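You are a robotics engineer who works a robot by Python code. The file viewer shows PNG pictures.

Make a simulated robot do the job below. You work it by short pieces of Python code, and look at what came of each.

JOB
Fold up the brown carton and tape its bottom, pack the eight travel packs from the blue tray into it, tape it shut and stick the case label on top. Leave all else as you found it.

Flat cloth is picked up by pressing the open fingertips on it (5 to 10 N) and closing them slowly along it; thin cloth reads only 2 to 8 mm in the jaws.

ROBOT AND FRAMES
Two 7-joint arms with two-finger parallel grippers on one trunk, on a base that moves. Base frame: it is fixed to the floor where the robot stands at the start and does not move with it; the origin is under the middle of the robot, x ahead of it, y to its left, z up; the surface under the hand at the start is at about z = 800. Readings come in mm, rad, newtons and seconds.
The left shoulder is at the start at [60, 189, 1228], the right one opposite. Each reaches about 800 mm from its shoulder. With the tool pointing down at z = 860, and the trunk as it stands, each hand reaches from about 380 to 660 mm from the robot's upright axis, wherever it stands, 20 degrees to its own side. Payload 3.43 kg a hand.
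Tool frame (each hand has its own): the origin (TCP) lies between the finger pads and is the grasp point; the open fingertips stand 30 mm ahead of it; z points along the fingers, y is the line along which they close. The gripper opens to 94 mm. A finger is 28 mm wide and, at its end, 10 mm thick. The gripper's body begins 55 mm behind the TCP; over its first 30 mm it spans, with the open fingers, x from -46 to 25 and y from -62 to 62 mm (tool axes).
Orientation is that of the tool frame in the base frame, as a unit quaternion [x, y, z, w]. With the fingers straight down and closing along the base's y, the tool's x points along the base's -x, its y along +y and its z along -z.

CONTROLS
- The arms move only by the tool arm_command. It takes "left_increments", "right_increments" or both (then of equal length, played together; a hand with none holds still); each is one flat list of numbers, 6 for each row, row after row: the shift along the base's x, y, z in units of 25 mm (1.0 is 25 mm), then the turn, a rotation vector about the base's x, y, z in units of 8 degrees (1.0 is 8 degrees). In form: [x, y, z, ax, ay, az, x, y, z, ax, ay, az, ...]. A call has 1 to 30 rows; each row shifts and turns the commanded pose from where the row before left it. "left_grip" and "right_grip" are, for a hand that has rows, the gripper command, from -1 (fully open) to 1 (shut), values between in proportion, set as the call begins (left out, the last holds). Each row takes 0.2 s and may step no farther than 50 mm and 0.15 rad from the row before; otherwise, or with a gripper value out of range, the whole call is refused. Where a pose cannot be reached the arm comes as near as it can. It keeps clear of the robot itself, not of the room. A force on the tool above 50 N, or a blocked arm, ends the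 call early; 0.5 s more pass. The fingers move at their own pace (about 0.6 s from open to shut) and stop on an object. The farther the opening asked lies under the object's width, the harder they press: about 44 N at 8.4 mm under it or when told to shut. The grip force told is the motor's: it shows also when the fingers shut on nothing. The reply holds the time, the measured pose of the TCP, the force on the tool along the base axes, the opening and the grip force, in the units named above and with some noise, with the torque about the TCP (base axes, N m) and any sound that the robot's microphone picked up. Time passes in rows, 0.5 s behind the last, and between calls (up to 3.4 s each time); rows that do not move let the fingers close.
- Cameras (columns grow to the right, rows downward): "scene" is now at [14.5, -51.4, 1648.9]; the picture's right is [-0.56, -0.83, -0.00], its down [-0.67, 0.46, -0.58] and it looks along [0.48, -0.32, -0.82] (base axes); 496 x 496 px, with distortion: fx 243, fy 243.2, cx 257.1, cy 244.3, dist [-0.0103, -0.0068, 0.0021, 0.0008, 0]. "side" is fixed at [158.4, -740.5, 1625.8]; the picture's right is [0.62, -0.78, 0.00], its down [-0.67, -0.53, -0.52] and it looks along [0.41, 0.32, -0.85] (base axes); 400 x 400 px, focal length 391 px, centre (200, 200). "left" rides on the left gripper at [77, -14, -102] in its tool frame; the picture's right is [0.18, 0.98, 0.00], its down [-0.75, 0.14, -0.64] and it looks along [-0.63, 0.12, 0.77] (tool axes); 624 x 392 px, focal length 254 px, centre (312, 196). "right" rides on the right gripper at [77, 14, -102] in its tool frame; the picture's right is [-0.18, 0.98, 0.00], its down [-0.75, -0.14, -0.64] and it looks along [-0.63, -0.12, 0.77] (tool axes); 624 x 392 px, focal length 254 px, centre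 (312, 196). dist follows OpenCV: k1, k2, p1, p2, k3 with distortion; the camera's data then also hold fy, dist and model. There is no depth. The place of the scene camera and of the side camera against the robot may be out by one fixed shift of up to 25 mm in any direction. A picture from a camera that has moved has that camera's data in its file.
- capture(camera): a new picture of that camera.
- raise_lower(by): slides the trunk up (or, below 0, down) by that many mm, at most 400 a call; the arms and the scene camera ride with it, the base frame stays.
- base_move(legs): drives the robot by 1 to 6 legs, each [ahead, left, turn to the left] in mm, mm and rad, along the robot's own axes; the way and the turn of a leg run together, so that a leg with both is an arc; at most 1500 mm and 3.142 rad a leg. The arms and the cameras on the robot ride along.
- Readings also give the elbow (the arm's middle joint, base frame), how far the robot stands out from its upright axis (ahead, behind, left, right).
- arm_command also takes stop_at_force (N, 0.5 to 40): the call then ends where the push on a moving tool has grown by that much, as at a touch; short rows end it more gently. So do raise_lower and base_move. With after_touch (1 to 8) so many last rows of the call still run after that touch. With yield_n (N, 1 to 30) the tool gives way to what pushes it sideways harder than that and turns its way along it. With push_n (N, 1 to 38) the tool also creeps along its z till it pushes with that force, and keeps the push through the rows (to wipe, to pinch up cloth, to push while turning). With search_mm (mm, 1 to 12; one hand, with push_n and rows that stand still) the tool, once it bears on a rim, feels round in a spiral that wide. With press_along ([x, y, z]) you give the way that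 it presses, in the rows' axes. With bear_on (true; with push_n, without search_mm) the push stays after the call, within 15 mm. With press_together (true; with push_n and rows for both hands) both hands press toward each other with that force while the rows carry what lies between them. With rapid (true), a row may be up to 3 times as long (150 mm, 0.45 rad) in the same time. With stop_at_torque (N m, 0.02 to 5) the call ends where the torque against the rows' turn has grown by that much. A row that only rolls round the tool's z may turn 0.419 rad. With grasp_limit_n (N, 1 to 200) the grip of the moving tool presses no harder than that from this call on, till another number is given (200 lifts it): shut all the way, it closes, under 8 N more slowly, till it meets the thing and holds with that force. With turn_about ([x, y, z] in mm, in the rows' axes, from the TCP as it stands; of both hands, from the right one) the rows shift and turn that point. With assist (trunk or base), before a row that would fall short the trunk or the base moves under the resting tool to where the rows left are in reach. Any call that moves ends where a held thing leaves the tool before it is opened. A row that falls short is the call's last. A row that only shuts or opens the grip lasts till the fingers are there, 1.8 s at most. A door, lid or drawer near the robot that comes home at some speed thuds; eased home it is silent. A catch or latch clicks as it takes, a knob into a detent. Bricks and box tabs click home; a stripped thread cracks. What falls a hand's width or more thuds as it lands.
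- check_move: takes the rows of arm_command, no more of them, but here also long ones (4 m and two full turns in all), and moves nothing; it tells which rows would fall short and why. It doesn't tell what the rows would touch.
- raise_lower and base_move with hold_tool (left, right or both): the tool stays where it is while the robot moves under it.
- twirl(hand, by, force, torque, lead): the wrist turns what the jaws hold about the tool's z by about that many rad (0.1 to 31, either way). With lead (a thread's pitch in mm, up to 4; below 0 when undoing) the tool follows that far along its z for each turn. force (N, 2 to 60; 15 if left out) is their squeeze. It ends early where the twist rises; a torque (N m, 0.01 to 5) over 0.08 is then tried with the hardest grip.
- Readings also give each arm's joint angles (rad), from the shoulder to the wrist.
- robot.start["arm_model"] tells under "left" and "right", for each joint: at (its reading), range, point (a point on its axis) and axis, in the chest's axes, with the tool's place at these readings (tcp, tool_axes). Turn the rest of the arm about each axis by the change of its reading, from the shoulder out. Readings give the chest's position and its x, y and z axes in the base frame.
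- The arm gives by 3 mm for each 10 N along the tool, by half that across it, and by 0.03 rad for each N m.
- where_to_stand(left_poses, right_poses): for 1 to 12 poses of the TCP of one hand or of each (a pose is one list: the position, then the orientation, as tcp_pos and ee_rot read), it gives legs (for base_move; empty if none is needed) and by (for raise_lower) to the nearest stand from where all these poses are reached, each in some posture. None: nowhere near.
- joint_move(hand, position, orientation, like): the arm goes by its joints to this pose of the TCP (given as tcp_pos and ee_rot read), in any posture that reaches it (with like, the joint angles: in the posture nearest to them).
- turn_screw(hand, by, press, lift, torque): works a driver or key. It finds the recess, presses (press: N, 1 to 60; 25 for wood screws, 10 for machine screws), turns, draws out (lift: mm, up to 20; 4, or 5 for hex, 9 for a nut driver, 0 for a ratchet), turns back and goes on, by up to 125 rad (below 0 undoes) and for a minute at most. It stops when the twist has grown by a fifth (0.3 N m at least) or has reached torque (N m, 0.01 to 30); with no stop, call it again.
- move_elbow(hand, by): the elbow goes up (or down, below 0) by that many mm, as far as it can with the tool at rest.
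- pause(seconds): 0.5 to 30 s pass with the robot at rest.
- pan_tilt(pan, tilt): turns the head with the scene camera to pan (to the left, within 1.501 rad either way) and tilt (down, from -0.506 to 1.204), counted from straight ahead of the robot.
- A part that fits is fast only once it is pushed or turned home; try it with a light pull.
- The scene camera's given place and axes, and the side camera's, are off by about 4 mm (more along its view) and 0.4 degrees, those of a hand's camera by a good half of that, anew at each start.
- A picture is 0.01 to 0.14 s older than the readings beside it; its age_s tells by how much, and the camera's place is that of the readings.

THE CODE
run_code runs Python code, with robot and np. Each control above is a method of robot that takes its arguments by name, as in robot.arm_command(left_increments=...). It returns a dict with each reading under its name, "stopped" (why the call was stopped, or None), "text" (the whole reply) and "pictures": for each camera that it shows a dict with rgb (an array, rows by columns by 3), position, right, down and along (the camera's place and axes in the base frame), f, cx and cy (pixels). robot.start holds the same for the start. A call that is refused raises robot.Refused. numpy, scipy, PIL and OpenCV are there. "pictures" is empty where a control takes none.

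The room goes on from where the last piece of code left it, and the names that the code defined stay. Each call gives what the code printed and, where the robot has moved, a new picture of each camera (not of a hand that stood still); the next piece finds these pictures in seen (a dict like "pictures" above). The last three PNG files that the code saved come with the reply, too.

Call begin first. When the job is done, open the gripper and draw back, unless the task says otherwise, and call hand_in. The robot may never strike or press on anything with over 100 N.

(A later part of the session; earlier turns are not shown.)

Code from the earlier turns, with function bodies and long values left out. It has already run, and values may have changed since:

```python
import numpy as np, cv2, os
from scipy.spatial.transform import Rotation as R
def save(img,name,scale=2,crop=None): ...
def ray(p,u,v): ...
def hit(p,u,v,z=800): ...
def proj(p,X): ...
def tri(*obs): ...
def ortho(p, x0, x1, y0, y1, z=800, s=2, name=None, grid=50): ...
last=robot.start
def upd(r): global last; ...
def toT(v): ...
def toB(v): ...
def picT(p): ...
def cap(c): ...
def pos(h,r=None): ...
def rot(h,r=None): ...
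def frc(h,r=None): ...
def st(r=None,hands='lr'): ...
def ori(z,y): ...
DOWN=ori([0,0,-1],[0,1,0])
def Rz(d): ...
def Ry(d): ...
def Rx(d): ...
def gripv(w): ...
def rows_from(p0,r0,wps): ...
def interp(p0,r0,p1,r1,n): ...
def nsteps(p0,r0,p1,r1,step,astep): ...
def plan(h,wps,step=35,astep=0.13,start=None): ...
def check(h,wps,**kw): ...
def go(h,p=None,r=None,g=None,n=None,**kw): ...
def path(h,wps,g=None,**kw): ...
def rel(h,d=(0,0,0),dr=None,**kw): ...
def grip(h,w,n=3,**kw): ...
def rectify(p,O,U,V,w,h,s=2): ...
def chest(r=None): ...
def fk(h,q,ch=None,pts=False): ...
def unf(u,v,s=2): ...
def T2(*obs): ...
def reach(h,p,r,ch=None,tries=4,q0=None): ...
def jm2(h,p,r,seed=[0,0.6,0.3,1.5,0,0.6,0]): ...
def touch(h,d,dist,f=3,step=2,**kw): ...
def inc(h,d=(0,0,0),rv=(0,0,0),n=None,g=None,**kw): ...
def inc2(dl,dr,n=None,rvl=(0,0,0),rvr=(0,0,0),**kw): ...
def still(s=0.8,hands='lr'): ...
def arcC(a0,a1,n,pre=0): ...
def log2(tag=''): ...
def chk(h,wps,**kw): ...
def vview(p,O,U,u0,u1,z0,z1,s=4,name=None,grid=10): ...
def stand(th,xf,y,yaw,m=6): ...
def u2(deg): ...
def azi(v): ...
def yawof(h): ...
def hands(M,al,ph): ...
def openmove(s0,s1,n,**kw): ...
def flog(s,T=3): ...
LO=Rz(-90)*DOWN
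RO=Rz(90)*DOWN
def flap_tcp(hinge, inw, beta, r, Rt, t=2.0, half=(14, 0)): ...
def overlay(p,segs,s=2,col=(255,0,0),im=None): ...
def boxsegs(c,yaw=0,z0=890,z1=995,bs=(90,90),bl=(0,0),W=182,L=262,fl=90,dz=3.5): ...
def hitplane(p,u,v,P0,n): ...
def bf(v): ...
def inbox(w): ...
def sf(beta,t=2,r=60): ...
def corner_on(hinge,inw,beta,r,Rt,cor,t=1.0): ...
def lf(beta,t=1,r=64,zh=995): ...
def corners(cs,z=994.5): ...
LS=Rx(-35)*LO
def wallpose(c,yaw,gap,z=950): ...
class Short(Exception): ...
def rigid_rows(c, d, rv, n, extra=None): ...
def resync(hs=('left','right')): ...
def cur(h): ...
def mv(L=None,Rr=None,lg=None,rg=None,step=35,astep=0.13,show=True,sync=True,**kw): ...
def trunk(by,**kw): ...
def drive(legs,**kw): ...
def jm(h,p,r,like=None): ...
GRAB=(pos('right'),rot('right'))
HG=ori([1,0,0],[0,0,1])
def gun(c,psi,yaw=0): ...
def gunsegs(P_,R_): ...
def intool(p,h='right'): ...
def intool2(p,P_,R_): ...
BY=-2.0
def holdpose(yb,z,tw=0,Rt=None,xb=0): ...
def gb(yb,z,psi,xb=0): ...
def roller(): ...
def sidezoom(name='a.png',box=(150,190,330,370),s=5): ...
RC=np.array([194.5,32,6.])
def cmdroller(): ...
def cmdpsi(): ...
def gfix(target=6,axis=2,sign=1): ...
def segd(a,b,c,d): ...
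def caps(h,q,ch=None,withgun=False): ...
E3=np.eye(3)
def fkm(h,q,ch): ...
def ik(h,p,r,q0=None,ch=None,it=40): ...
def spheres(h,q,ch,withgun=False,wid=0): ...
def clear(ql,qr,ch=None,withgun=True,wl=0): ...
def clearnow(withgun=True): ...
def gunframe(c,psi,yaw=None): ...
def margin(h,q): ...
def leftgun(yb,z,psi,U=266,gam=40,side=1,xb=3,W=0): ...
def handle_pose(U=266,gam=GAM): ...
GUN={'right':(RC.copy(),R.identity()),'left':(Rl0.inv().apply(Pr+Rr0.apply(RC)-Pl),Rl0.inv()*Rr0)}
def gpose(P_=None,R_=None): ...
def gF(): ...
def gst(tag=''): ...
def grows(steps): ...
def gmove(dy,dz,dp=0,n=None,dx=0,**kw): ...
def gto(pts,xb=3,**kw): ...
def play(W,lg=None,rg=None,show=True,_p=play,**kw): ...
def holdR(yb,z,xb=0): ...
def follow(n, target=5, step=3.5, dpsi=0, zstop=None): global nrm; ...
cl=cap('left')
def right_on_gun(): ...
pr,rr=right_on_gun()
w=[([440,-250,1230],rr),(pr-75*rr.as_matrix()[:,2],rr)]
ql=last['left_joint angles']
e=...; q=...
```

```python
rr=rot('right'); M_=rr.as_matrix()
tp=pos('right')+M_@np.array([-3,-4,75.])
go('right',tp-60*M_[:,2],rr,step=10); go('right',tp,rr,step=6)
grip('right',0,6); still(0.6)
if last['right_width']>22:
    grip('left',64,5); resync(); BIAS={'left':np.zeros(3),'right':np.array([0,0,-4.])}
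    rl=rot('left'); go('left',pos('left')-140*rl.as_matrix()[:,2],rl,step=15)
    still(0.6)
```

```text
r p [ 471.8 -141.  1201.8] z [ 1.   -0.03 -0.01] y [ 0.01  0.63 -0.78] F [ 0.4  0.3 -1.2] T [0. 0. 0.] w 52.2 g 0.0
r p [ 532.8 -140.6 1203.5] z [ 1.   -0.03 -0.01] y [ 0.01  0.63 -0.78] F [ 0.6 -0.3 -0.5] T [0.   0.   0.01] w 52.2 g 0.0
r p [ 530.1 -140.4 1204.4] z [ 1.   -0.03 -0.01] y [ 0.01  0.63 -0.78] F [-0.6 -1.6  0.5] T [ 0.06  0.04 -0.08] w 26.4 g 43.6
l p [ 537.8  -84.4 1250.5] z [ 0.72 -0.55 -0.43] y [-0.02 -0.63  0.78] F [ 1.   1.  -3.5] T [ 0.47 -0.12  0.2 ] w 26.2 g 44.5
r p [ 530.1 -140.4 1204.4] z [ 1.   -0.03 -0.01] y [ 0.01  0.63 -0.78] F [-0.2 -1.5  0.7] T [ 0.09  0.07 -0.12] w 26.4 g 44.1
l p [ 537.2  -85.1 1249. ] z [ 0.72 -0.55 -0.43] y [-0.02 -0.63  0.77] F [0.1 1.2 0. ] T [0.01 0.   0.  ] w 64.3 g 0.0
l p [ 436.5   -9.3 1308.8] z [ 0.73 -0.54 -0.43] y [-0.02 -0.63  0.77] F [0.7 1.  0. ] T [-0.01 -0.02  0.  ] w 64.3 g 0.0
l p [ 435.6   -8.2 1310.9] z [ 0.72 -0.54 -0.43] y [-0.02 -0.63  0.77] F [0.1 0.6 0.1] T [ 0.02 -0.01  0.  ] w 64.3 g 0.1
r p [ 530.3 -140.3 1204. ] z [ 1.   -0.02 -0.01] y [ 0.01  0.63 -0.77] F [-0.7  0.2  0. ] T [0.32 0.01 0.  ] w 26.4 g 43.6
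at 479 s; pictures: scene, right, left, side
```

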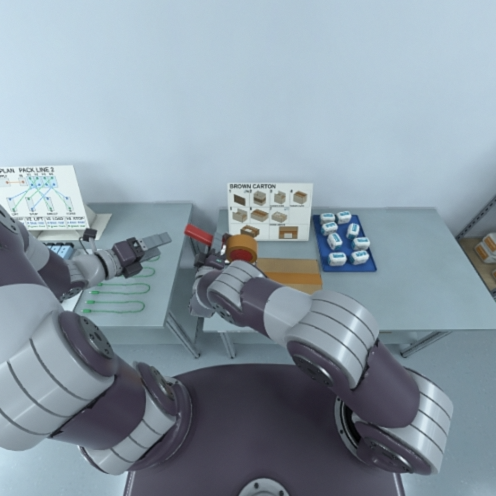

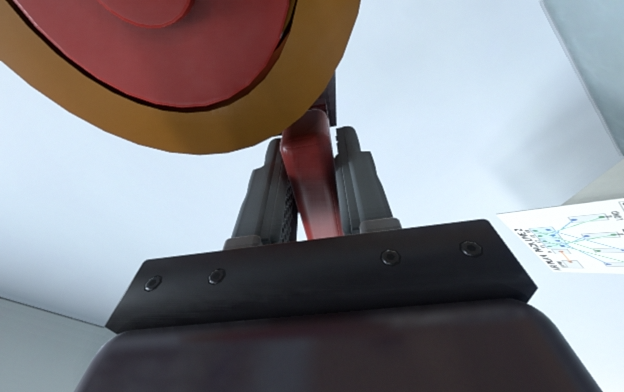

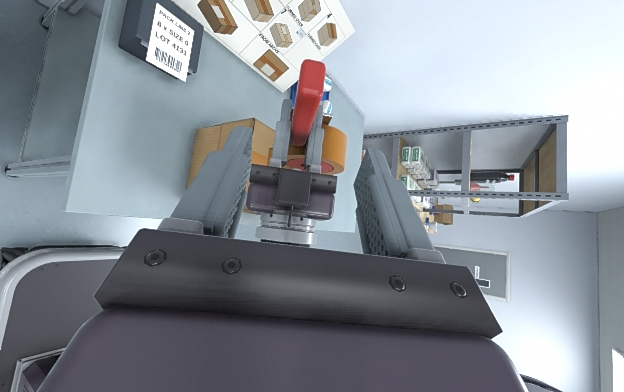

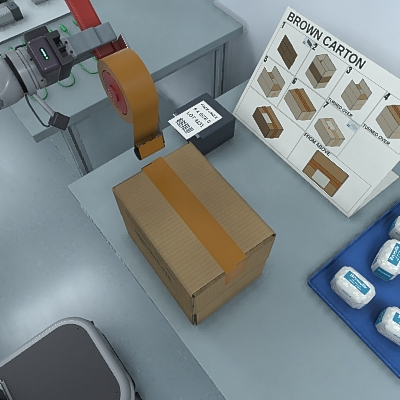

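```python
GH='right'
w=[gun([530,-300,1080],110),gun([525,-470,1100],60),([500,-700,1200],HG)]
if chk('right',w): path('right',w,step=30,astep=0.11,show=False)
q,e,a=ik('left',[450,-60,1230],DOWN,[0,0.6,0.3,1.5,0,0.6,0]); jm('left',[450,-60,1230],DOWN,q)
drive([[30,-130,0]]); trunk(-130)
az=-28
w=[([520,-835,1110],Rz(az)*Ry(-90)*LO),([520,-835,1090],Rz(az)*Ry(-45)*LO),([500,-830,1050],Rz(az)*LO),([565,-852,940],GRAB[1]),(GRAB[0]+[0,0,25],GRAB[1])]
if chk('right',w): path('right',w,step=25,astep=0.1)
```

```text
every row is in reach
l p [ 449.2  -59.9 1229.8] z [-0.  0. -1.] y [-0.  1.  0.] F [ 0.4  0.4 -0.1] T [ 0.01 -0.01  0.02] w 64.3 g 0.0
[0.115, 0.36, 0.459, 1.723, -0.005, 0.6, -0.112]
l p [ 481.4 -189.3 1229.6] z [ 0.  0. -1.] y [0. 1. 0.] F [0.2 1.  0.1] T [ 0.03  0.02 -0.01] w 64.3 g 0.0
r p [ 530.9 -830.3 1200.2] z [ 1.   -0.01 -0.  ] y [ 0. -0.  1.] F [ 0.2 -0.4 -4.5] T [-0.31 -0.01 -0.02] w 26.4 g 43.7
chest [  44. -422. 1407.] heading 0.0010000000000000009
l p [ 479.  -188.9 1101. ] z [ 0.  0. -1.] y [0. 1. 0.] F [-0.1  0.7  0.5] T [ 0.02 -0.03  0.01] w 64.3 g 0.1
r p [ 530.3 -830.1 1070.3] z [ 1.   -0.01 -0.  ] y [ 0. -0.  1.] F [ 0.7  0.6 -4.2] T [-0.28 -0.    0.  ] w 26.4 g 43.5
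chest [  44. -421. 1278.]
every row is in reach
r p [ 571.3 -855.4  860.6] z [ 0.    0.01 -1.  ] y [0.99 0.17 0.01] F [ 0.8 -0.4 -4. ] T [-0.27 -0.09 -0.03] w 26.4 g 43.6
at 501 s; pictures: scene, right, left, side
```

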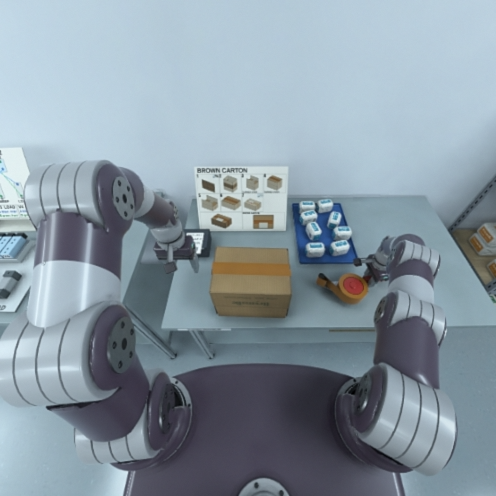

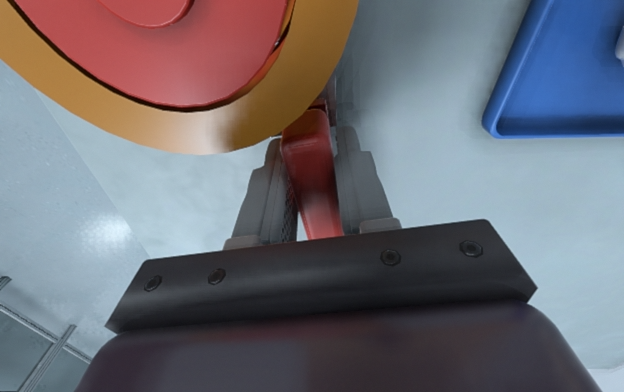

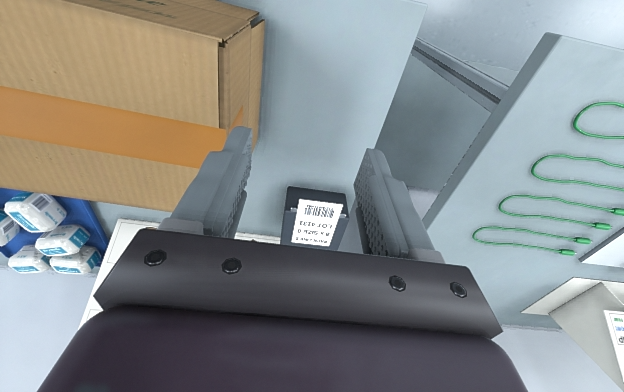

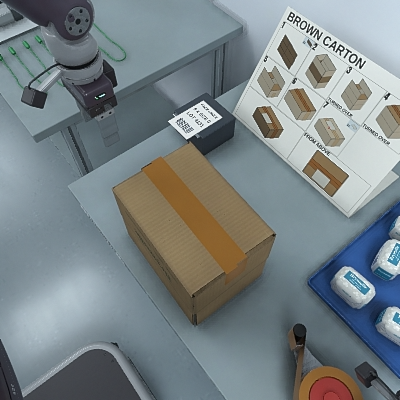

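```python
go('right',GRAB[0]+[0,0,8],GRAB[1],step=6)
touch('right',[0,0,-1],12,4,1); still(0.6,'r')
grip('right',46,5); BIAS['right']=np.zeros(3)
inc('right',[0,0,90],n=6)
mv(L=[([530,-170,1060],LS)],Rr=[([540,-760,1050],Rz(-30)*DOWN)],lg=94,rg=94)
cl=cap('left'); vview(cl,bf([0,131,0]),-u2(BY),-110,110,795,1010,3,'a.png',20);
```

```text
r p [ 567.2 -851.6  843.3] z [-0. -0. -1.] y [ 0.99  0.17 -0.  ] F [ 0.6 -0.2 -4.1] T [-0.27 -0.11  0.01] w 26.4 g 43.9
r p [ 569.2 -851.1  836.5] z [-0. -0. -1.] y [ 0.99  0.17 -0.  ] F [-0.3  1.  -3.5] T [-0.3  -0.17  0.  ] w 26.4 g 43.2
STOPPED stopped in row 10 (right hand): the force on the tool changed by as much as was asked; the commanded pose now lies on the row's line, as far along as the tool got
r p [ 569.4 -851.5  835.5] z [-0. -0. -1.] y [ 0.99  0.17 -0.  ] F [-0.5  0.3 -3.4] T [-0.29 -0.17  0.02] w 26.4 g 43.6
r p [ 568.4 -852.   835.9] z [-0. -0. -1.] y [ 0.99  0.17 -0.  ] F [-0.5 -0.4 -0.2] T [-0.03  0.01  0.  ] w 46.3 g 0.0
r p [ 567.2 -851.1  926.8] z [-0. -0. -1.] y [ 0.99  0.17 -0.  ] F [-0.8  0.1  0.5] T [-0.    0.02 -0.03] w 46.3 g 0.0
l p [ 529.1 -170.8 1057.7] z [ 0.01 -0.56 -0.83] y [1.   0.   0.01] F [-0.2  0.1  0.5] T [-0.01 -0.01  0.01] w 94.0 g 0.0
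r p [ 538.  -760.6 1047.8] z [ 0.  0. -1.] y [0.5  0.87 0.  ] F [-0.2  0.8 -0.4] T [ 0.   -0.02  0.  ] w 94.0 g 0.1
at 513 s; pictures: scene, right, left, side, a.png
```

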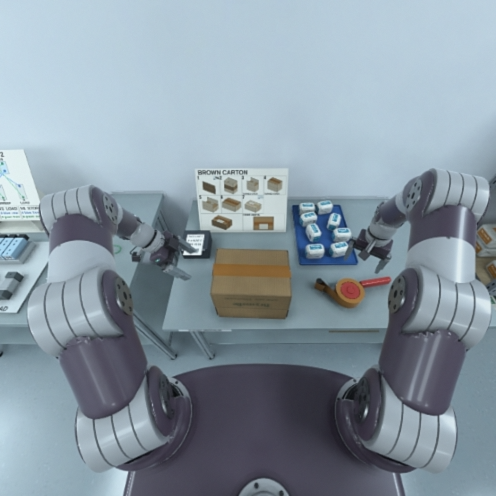

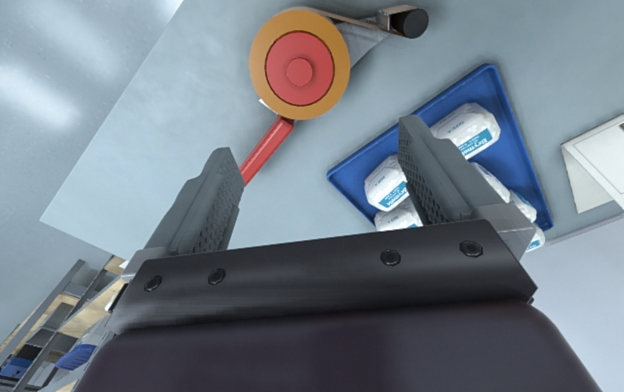

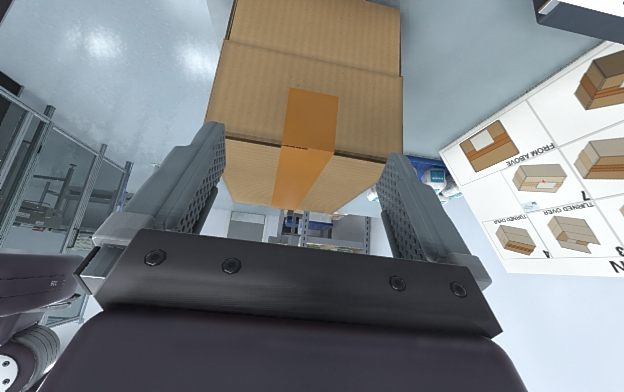

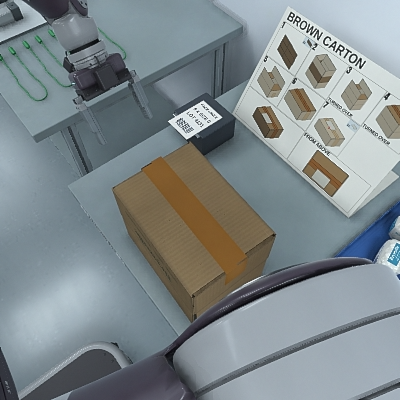

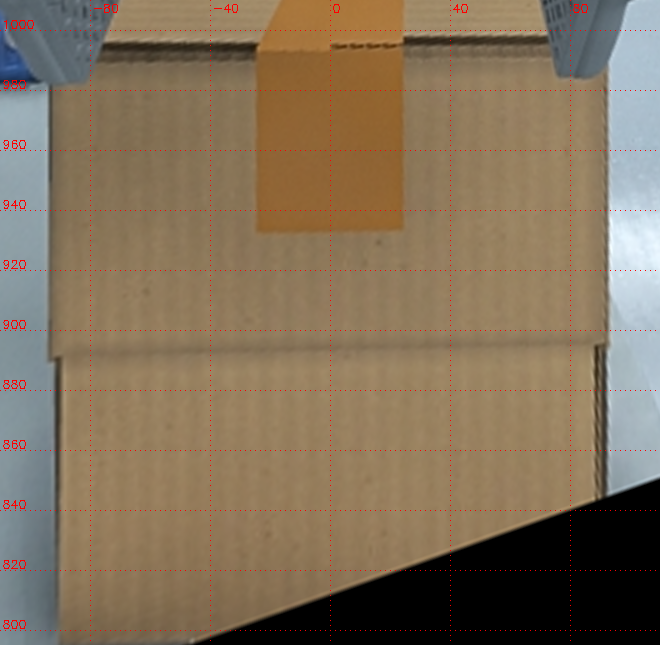

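```python
def sq(c,roll,tilt=0,gap=0,yaw=0,half=131.):
    # both fingertip pairs on the end walls; roll about y; tilt raises the wrists about the fingertip line
    out=[]
    for s in (1,-1):
        R0=R.from_matrix(np.stack([[0,0,1.],np.cross([0,-s,0],[0,0,1.]),[0,-s,0]],1))
        Rr_=Ry(roll)*R0; Rt=Rx(s*tilt)*Rr_
        e=[np.array([sx*14,0,30.]) for sx in (1,-1)]; ee=min(e,key=lambda v:s*Rt.apply(v)[1])
        p=np.array([0,s*(half+gap),0])+Rr_.apply([ee[0],0,0])*(abs(tilt)>1e-6)-(Rt.apply(ee) if abs(tilt)>1e-6 else Rt.apply([0,0,30.]))
        out.append((np.array(c,float)+Rz(yaw).apply(p),Rz(yaw)*Rt))
    return out
print(sq([528,-391,940],180,40)[0][1].as_matrix().round(2), sq([528,-391,940],180,0.001)[0][0],sq([528,-391,940],180,0)[0][0])
for bx,bz in ((44,1278),(0,1278),(0,1200),(-40,1200),(44,1380),(0,1380)):
  ch=(np.array([bx,-421,bz],float),E3)
  for sg in (1,-1):
    line=''
    for i,h in enumerate(('left','right')):
        best=None
        s=1 if i==0 else -1
        for q7 in (-2,0,2):
          for q5 in (-1.7,1.7):
            q=[0.4,0.9,0.5,1.2,q5,-1.8,q7]; worst=0; qs=[]
            for c,ro,ti in [([528,-391,935],0,0)]+[([528,-391,1010],sg*r_,0) for r_ in (0,45,90,135,180)]+[([528,-391,1010],sg*180,40),([528,-391,865],sg*180,40)]:
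                q,e,a=ik(h,*sq(c,ro,ti)[i],q,ch); worst=max(worst,e+300*a); qs.append(q)
            if best is None or worst<best[0]: best=(worst,qs[0],qs[5],qs[-1])
        line+=' %s %.0f %s %s'%(h[0],best[0],best[1][[4,5,6]].round(1),best[3][[4,5,6]].round(1))
    print(bx,bz,sg,line)
```

```text
[[ 0.    1.    0.  ]
 [ 0.64 -0.   -0.77]
 [-0.77  0.   -0.64]] [ 528. -230.  940.] [ 528. -230.  940.]
44 1278 1  l 0 [-1.9 -1.9 -2.4] [-2.2 -1.1  0.5] r 0 [-1.8 -1.8 -2.5] [-2.1 -1.   0.5]
44 1278 -1  l 161 [-1.9 -1.6  3. ] [-2.2 -1.1  0.4] r 140 [-1.8 -1.5  3. ] [-2.  -1.   0.4]
0 1278 1  l 33 [-1.9 -1.9 -2.4] [-2.2 -1.2  0.6] r 8 [-1.8 -1.8 -2.4] [-2.1 -1.1  0.6]
0 1278 -1  l 198 [-1.9 -1.6  3. ] [-2.2 -1.2  0.6] r 179 [-1.8 -1.6  3. ] [-2.1 -1.1  0.6]
0 1200 1  l 0 [-1.9 -1.9 -2.4] [-2.2 -1.2  0.6] r 0 [-1.8 -1.8 -2.4] [-2.1 -1.1  0.6]
0 1200 -1  l 200 [-1.9 -1.6  3. ] [-2.2 -1.2  0.6] r 180 [-1.8 -1.6  3. ] [-2.1 -1.1  0.6]
-40 1200 1  l 22 [-1.8 -1.9 -2.3] [-2.3 -1.3  0.8] r 0 [-1.7 -1.8 -2.2] [-2.2 -1.2  0.8]
-40 1200 -1  l 234 [-1.8 -1.6  3. ] [-2.3 -1.3  0.8] r 216 [-1.7 -1.6  3. ] [-2.2 -1.2  0.8]
44 1380 1  l 261 [-2.  -1.8 -2.6] [-2.3 -1.4  0.9] r 48 [-1.9 -1.7 -2.6] [-2.1 -1.   0.5]
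44 1380 -1  l 261 [-1.9 -1.5  3. ] [-2.3 -1.4  0.9] r 166 [-1.8 -1.5  3. ] [-2.1 -1.   0.5]
0 1380 1  l 100 [-1.9 -1.9 -2.3] [-2.3 -1.2  0.7] r 74 [-1.8 -1.8 -2.3] [-2.2 -1.3  0.9]
0 1380 -1  l 222 [-1.8 -1.5  3. ] [-2.3 -1.2  0.7] r 203 [-1.7 -1.5  3. ] [-2.2 -1.3  0.9]
at 513 s; pictures: none, as the robot has not moved
```

```python
trunk(-35)
cb=np.array([528,-391.5,930.])
P0=sq(cb+[0,0,130],0,12,70,-1)
for i,h in enumerate(('left','right')):
    q,e,a=ik(h,*P0[i],[0.5,0.9,0.5,1.2,-1.9,-1.8,-2.4]); print(h,q.round(2),e,a); jm(h,*P0[i],q)
a=sq(cb,0,12,40,-1); b=sq(cb,0,12,6,-1)
mv(L=[a[0],b[0]],Rr=[a[1],b[1]],step=15)
```

```text
l p [ 528.3 -171.5 1023. ] z [ 0.01 -0.57 -0.82] y [1.   0.   0.01] F [-0.4  0.1 -0.9] T [ 0.01 -0.02  0.  ] w 94.0 g 0.1
r p [ 540.7 -761.3 1014.2] z [ 0.  0. -1.] y [0.5  0.87 0.  ] F [-0.3  0.3  1.1] T [0.03 0.01 0.02] w 94.0 g 0.1
chest [  46. -420. 1268.]
left [ 0.57  1.19  0.39  0.85 -2.16 -1.77 -2.55] 0.22023356348242962 6.05792445772975e-05
l p [ 531.7 -159.  1067. ] z [-0.02 -0.98 -0.2 ] y [-1.    0.02  0.  ] F [-0.6 -0.4  0. ] T [-0.01 -0.02  0.01] w 94.0 g 0.0
[0.569, 1.182, 0.318, 0.93, -2.159, -1.77, -2.552]
right [ 0.48  1.    0.5   1.06 -2.07 -1.64 -2.63] 0.1577806454128657 0.00044891302099710196
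r p [ 523.9 -624.4 1066.6] z [ 0.02  0.98 -0.21] y [ 1.   -0.02  0.  ] F [0.4 0.4 0. ] T [-0.01 -0.    0.  ] w 94.0 g 0.1
[0.476, 0.977, 0.407, 1.187, -2.073, -1.628, -2.641]
l p [ 530.8 -222.4  933.9] z [-0.02 -0.98 -0.21] y [-1.    0.02 -0.  ] F [-0.   0.1  0.4] T [-0.01 -0.02  0.  ] w 94.0 g 0.0
r p [ 525.  -561.8  934.4] z [ 0.02  0.98 -0.2 ] y [ 1.   -0.02 -0.01] F [ 0.1 -0.1  0.2] T [-0.02 -0.01 -0.01] w 94.0 g 0.0
at 524 s; pictures: scene, right, left, side
```

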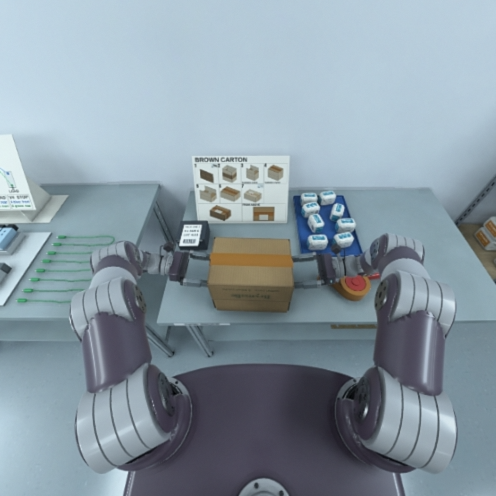

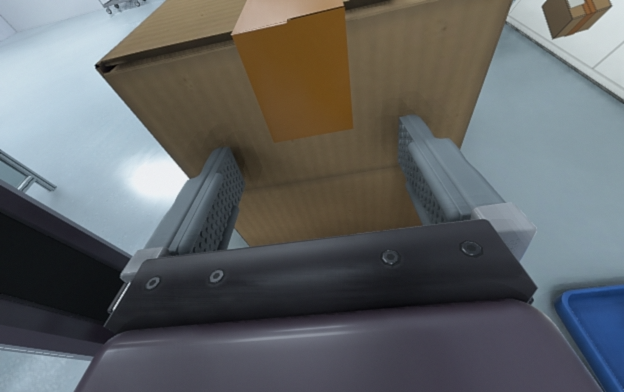

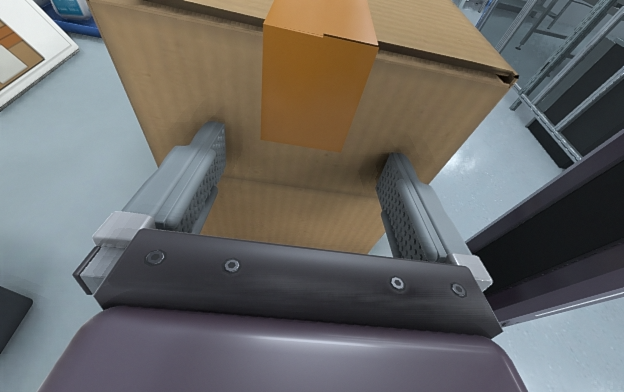

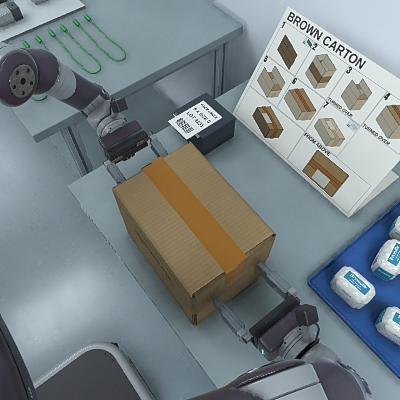

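```python
def sqz(): return (frc('left')[1]-frc('right')[1])/2
gap=6.
for k in range(12):
    gap-=1.5; a=sq(cb,0,12,gap,-1); inc2([0,-1.5,0],[0,1.5,0],n=2,show=False)
    if sqz()>10: break
print(gap); still(0.6)
def sqmove(s0,s1,n,**kw):
    # states: (centre, roll, tilt, yaw); rows from the nominal path, so the preload is kept
    W={'left':[],'right':[]}; prev=sq(s0[0],s0[1],s0[2],0,s0[3])
    for k in range(1,n+1):
        t=k/n; s=[np.array(a,float)*(1-t)+np.array(b,float)*t for a,b in zip(s0,s1)]; cu=sq(s[0],float(s[1]),float(s[2]),0,float(s[3]))
        for i,h in enumerate(('left','right')): W[h]+=rows_from(prev[i][0],prev[i][1],[cu[i]])
        prev=cu
    return play(W,**kw)
S0=(cb,0,12,-1); S1=(cb+[0,0,30],0,12,-1); S2=(np.array([528,-391.5,1015]),0,0,-1)
sqmove(S0,S1,5); sqmove(S1,S2,8)
```

```text
-3.0
l p [ 531.5 -225.5  936.4] z [-0.02 -0.98 -0.21] y [-1.    0.02 -0.  ] F [ 0.1 11.8  0.8] T [-0.13  0.01 -0.01] w 94.0 g 0.0
r p [ 525.4 -557.3  937.1] z [ 0.01  0.98 -0.2 ] y [ 1.   -0.02 -0.01] F [ -0.1 -10.7  -0.5] T [0.08 0.03 0.09] w 94.1 g 0.0
l p [ 531.  -226.7  967. ] z [-0.01 -0.98 -0.21] y [-1.    0.02 -0.  ] F [ 1.1  9.3 -0.4] T [-0.04 -0.03  0.09] w 94.0 g 0.1
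r p [ 527.  -558.1  965.8] z [ 0.02  0.98 -0.2 ] y [ 1.   -0.02 -0.  ] F [-0.1 -8.2 -0.7] T [0.03 0.03 0.16] w 94.1 g 0.1
l p [ 529.8 -227.9 1014. ] z [-0.01 -1.   -0.  ] y [-1.    0.01 -0.  ] F [ 1.4 12.1  0. ] T [-0.16 -0.02  0.05] w 94.0 g 0.0
r p [ 526.3 -555.9 1015.1] z [ 0.02  1.   -0.  ] y [ 1.   -0.02 -0.01] F [ -0.7 -11.7  -1.8] T [-0.18  0.07  0.4 ] w 94.1 g 0.2
at 532 s; pictures: scene, right, left, side
```

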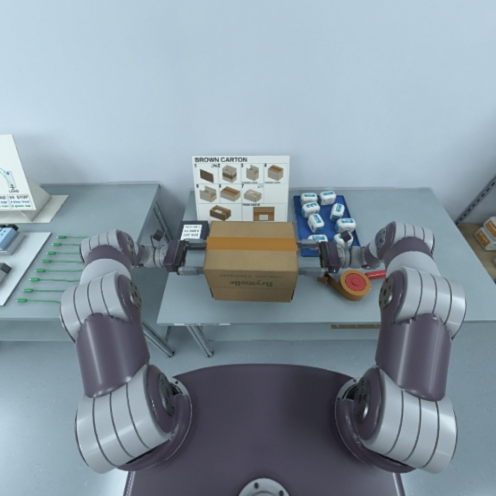

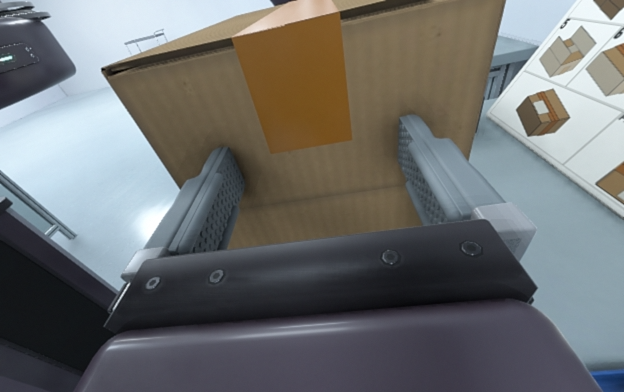

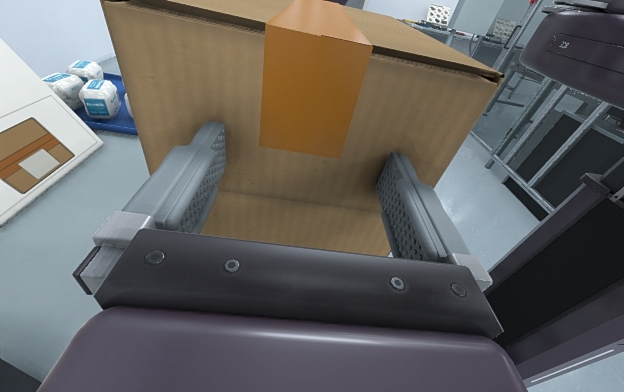

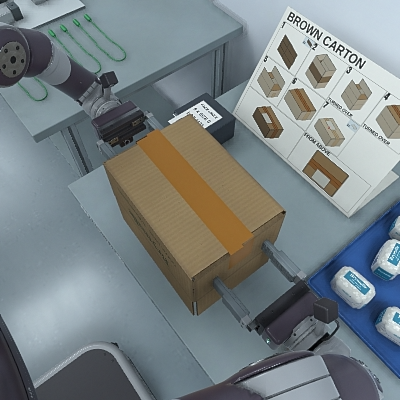

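```python
Sc=S2
for ro in (45,90,135,180):
    Sn=(S2[0],ro,0,-1); sqmove(Sc,Sn,8,show=False); Sc=Sn; print(ro,round(sqz(),1),frc('left').round(1),frc('right').round(1))
    d=np.clip((11-sqz())*0.3,-1.5,2)
    if abs(d)>0.7: inc2([0,-d,0],[0,d,0],n=1,show=False)
print(last['left_joint angles'],last['right_joint angles'])
```

```text
45 14.0 [ 0.3 14.5 -0.8] [ -1.2 -13.5  -1.4]
90 11.1 [ 1.1 11.3 -0.7] [ -0.6 -10.9  -0.4]
135 11.0 [ 0.1 10.9 -1.3] [ -1.4 -11.   -1.3]
180 11.3 [ 1.8 11.8 -0.4] [ -2.  -10.8   0.4]
[0.457, 1.389, 0.133, 1.122, -1.988, -1.787, 0.447] [0.34, 1.295, 0.211, 1.255, -1.881, -1.689, 0.365]
at 541 s; pictures: scene, right, left, side
```

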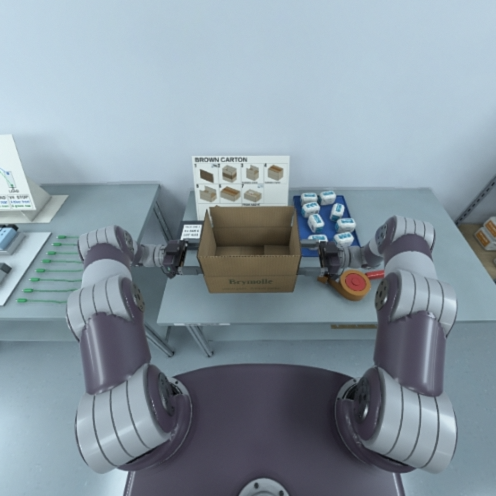

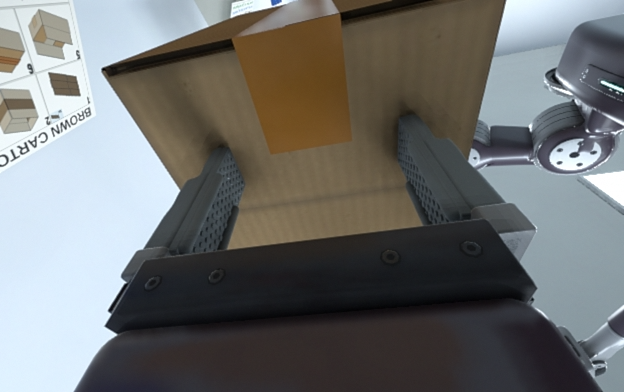

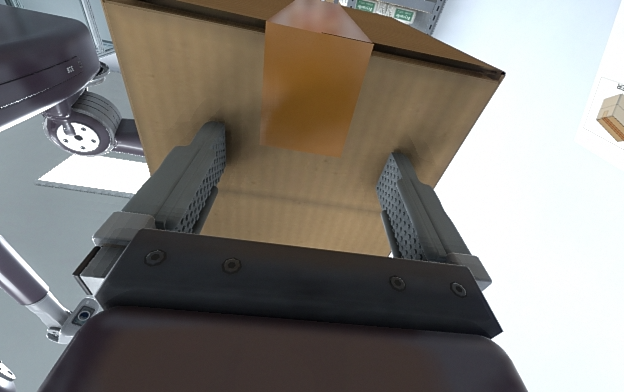

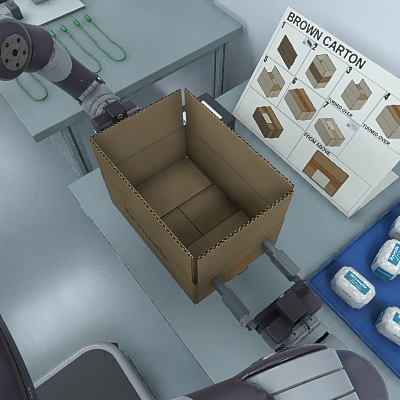

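```python
for Sn in ((np.array([528,-385,990.]),180,14,-0.5),(np.array([528,-378,960.]),180,28,0),(np.array([528,-370,920.]),180,42,0),(np.array([528,-370,876.]),180,42,0)):
    sqmove(Sc,Sn,6,show=False); Sc=Sn; print(Sn[2],round(sqz(),1),frc('left').round(1),frc('right').round(1))
    d=np.clip((10-sqz())*0.25,-1.5,2)
    if abs(d)>0.6: inc2([0,-d,0],[0,d,0],n=1,show=False)
for k in range(10):
    inc2([0,0,-2],[0,0,-2],n=1,show=False); fz=frc('left')[2]+frc('right')[2]; print(k,round(fz,1),end='; ')
    if fz>3.5: break
still(0.6)
```

```text
14 11.7 [ 0.8 11.8 -1.1] [  0.1 -11.7  -0.8]
28 11.5 [ 0.4 11.5 -1.1] [ -1.6 -11.6  -1.1]
42 11.0 [-0.9 11.  -0.2] [ -0.3 -11.1  -0.7]
42 11.7 [ 0.6 11.9 -0.5] [ -0.1 -11.6  -1.6]
0 -1.4; 1 -1.6; 2 -1.7; 3 -1.9; 4 -2.2; 5 -0.1; 6 6.8; l p [ 528.5 -205.7  887.6] z [ 0.01 -0.75 -0.67] y [1.   0.   0.01] F [ 0.9 10.8  3.9] T [-0.01 -0.02  0.08] w 94.0 g 0.1
r p [ 529.3 -535.   889.4] z [-0.    0.74 -0.67] y [-1.  0.  0.] F [ 0.3 -9.4  1.8] T [ 0.01 -0.06  0.1 ] w 94.1 g 0.1
at 551 s; pictures: scene, right, left, side
```

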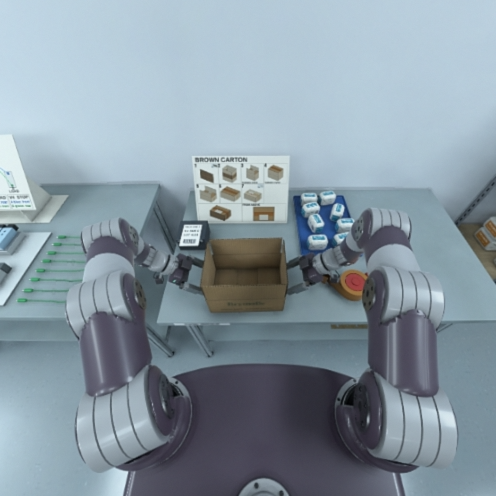

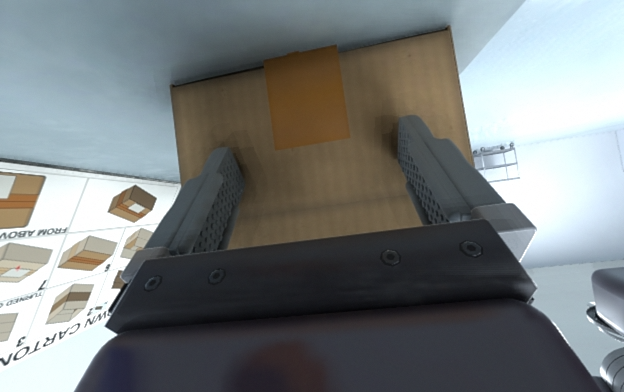

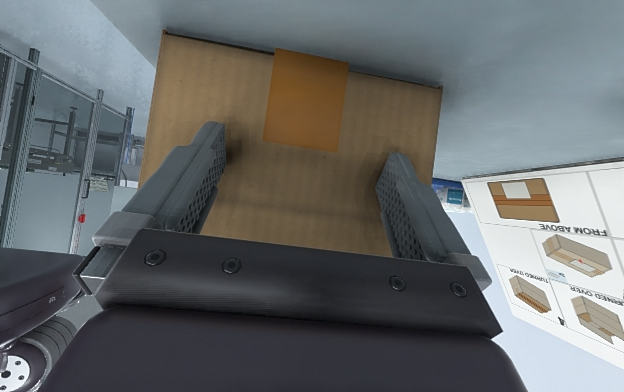

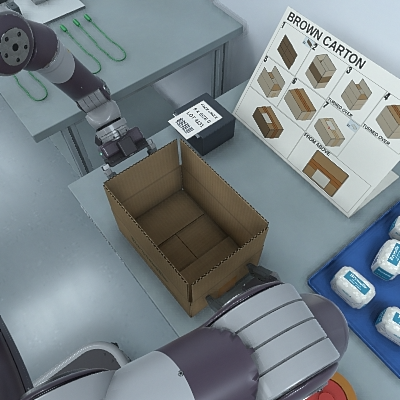

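```python
inc2([0,0,1],[0,0,1],n=1,show=False); inc2([0,12,0],[0,-12,0],n=4,show=False); inc2([0,25,30],[0,-25,30],show=False); inc2([0,20,130],[0,-20,130],show=False); resync()
jm2('left',[470,-130,1080],DOWN); jm2('right',[400,-700,1090],DOWN)
go('right',[380,-700,1060],Ry(12)*DOWN)
a=cap('right'); save(a['rgb'][::-1,::-1],'a.png',1.6); under=a
go('right',[700,-720,1060],Ry(-20)*DOWN)
t1=cap('right'); save(t1['rgb'][::-1,::-1],'b.png',2)
```

```text
ik [ 0.27  0.38  0.37  1.76 -0.    0.63 -0.26] 0.0 0.0
l p [ 470.3 -129.8 1079.2] z [-0.  0. -1.] y [0. 1. 0.] F [0.3 0.1 0.7] T [ 0.04 -0.    0.03] w 94.0 g 0.1
[0.274, 0.394, 0.333, 1.792, 0.002, 0.62, -0.274]
ik [ 0.29  0.17  0.43  2.01  0.    0.52 -0.3 ] 0.0 0.0
r p [ 400.5 -699.5 1089.7] z [ 0.  0. -1.] y [-0.  1.  0.] F [-0.1  0.8 -0.7] T [ 0.   -0.02  0.06] w 94.0 g 0.2
[0.295, 0.304, 0.176, 2.169, 0.002, 0.487, -0.304]
r p [ 378.8 -699.5 1059.4] z [-0.21  0.   -0.98] y [0. 1. 0.] F [ 0.3 -0.   0.8] T [-0.    0.01  0.02] w 94.0 g 0.2
r p [ 699.6 -719.4 1060.2] z [ 0.34 -0.   -0.94] y [ 0.01  1.   -0.  ] F [-0.2  0.4  0.4] T [ 0.03  0.02 -0.02] w 94.0 g 0.0
at 564 s; pictures: scene, right, left, side, a.png, b.png
```

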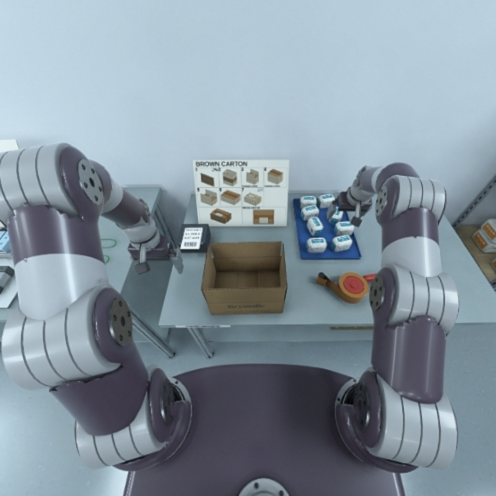

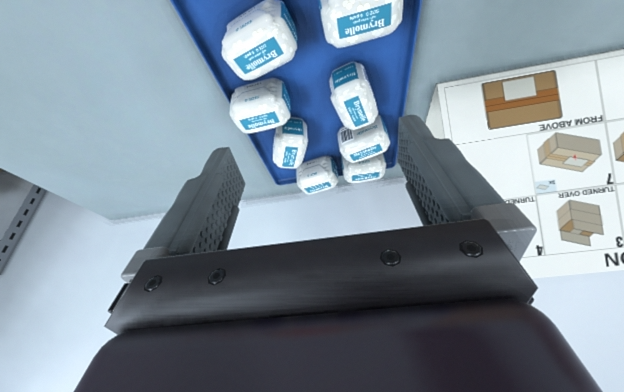

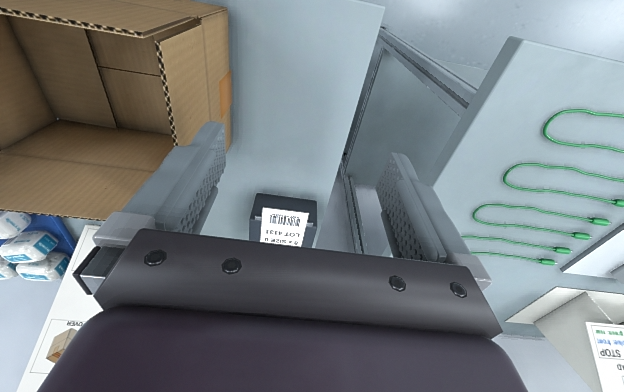

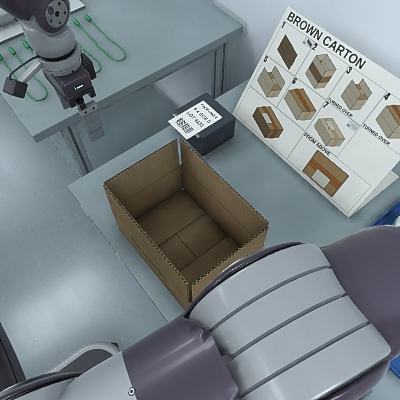

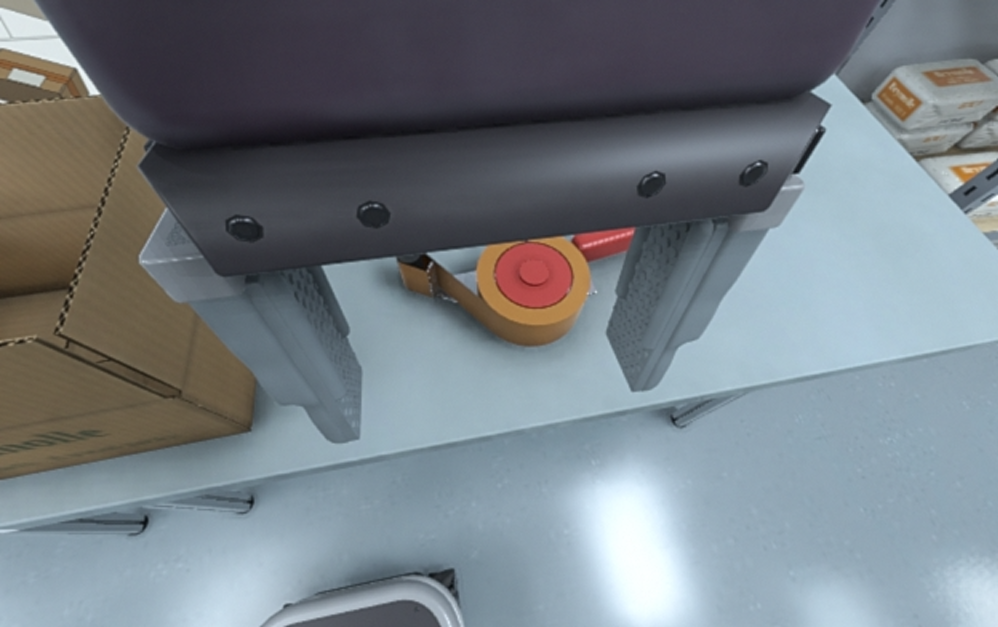

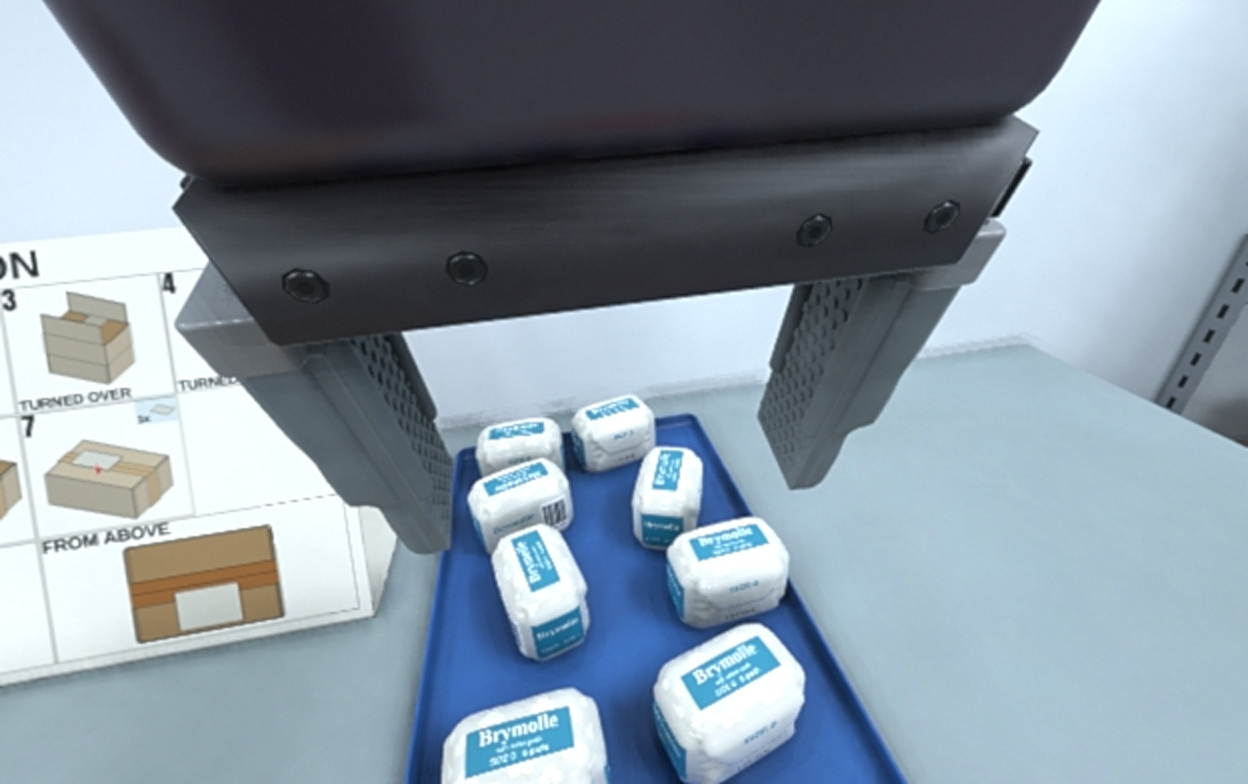

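```python
print('legs',hit(under,*unf(245,503,1.6),0),hit(under,*unf(678,420,1.6),0),'base',[hit(under,*unf(400,575,1.6),z) for z in (250,330)])
go('right',[720,-640,1130],Rz(-15)*Ry(-25)*DOWN)
t2=cap('right')
a=ortho(t1,640,1140,-880,-560,858,2,None,25); b=ortho(t2,640,1140,-880,-560,858,2,None,25)
save(np.hstack([a,b]),'a.png',1)
```

```text
legs [500.04 -92.96   0.  ] [  500.44 -1290.52     0.  ] base [array([ 280.56, -516.12,  250.  ]), array([ 284.42, -530.66,  330.  ])]
r p [ 719.2 -640.7 1130.9] z [ 0.4  -0.11 -0.91] y [0.26 0.96 0.  ] F [-0.9 -0.2  0.1] T [-0.03  0.   -0.03] w 94.0 g 0.0
at 565 s; pictures: scene, right, side, a.png
```

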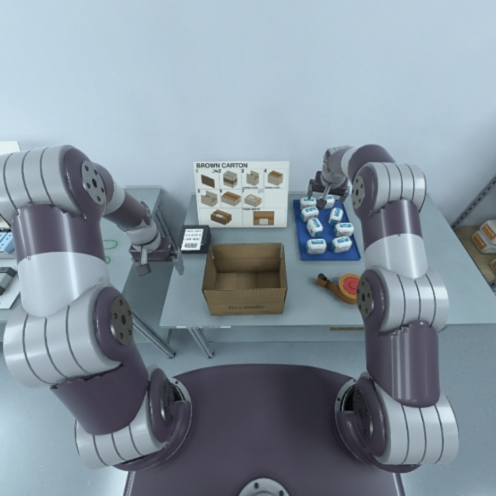

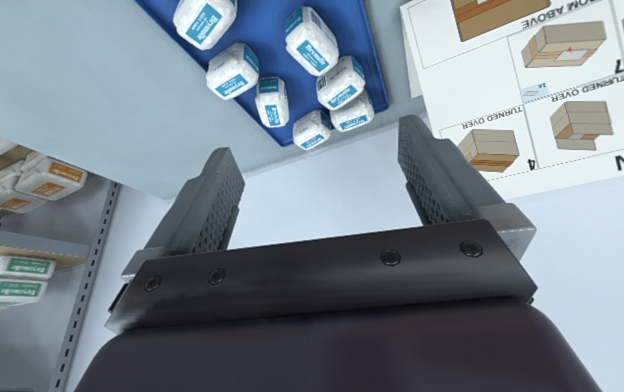

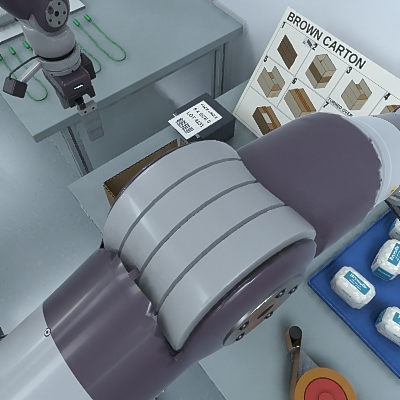

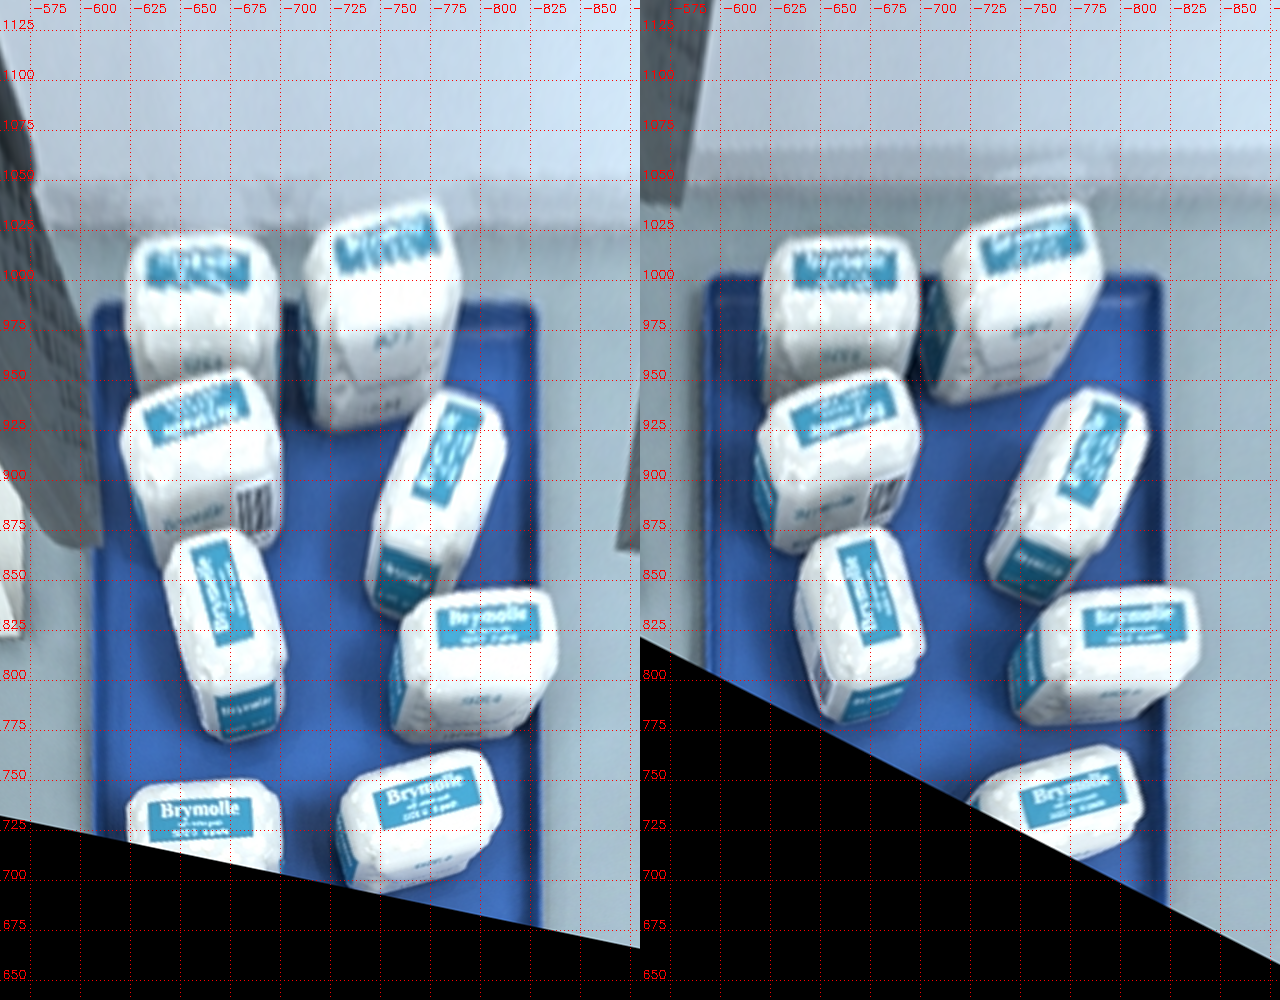

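```python
w=[([500,-700,1100],DOWN),([350,-680,1000],Rx(20)*RO),([330,-680,900],Rx(35)*RO)]
if chk('right',w): path('right',w)
a=cap('right')
im=vview(a,[0,-421,0],[1,0,0],-50,550,100,1200,1,None,50); save(im,'a.png',1)
```

```text
every row is in reach
r p [ 330.7 -679.8  898. ] z [-0.    0.58 -0.82] y [-1.   -0.01 -0.  ] F [0.6 0.5 1.2] T [-0.03  0.02  0.05] w 94.0 g 0.1
at 571 s; pictures: scene, right, side, a.png
```

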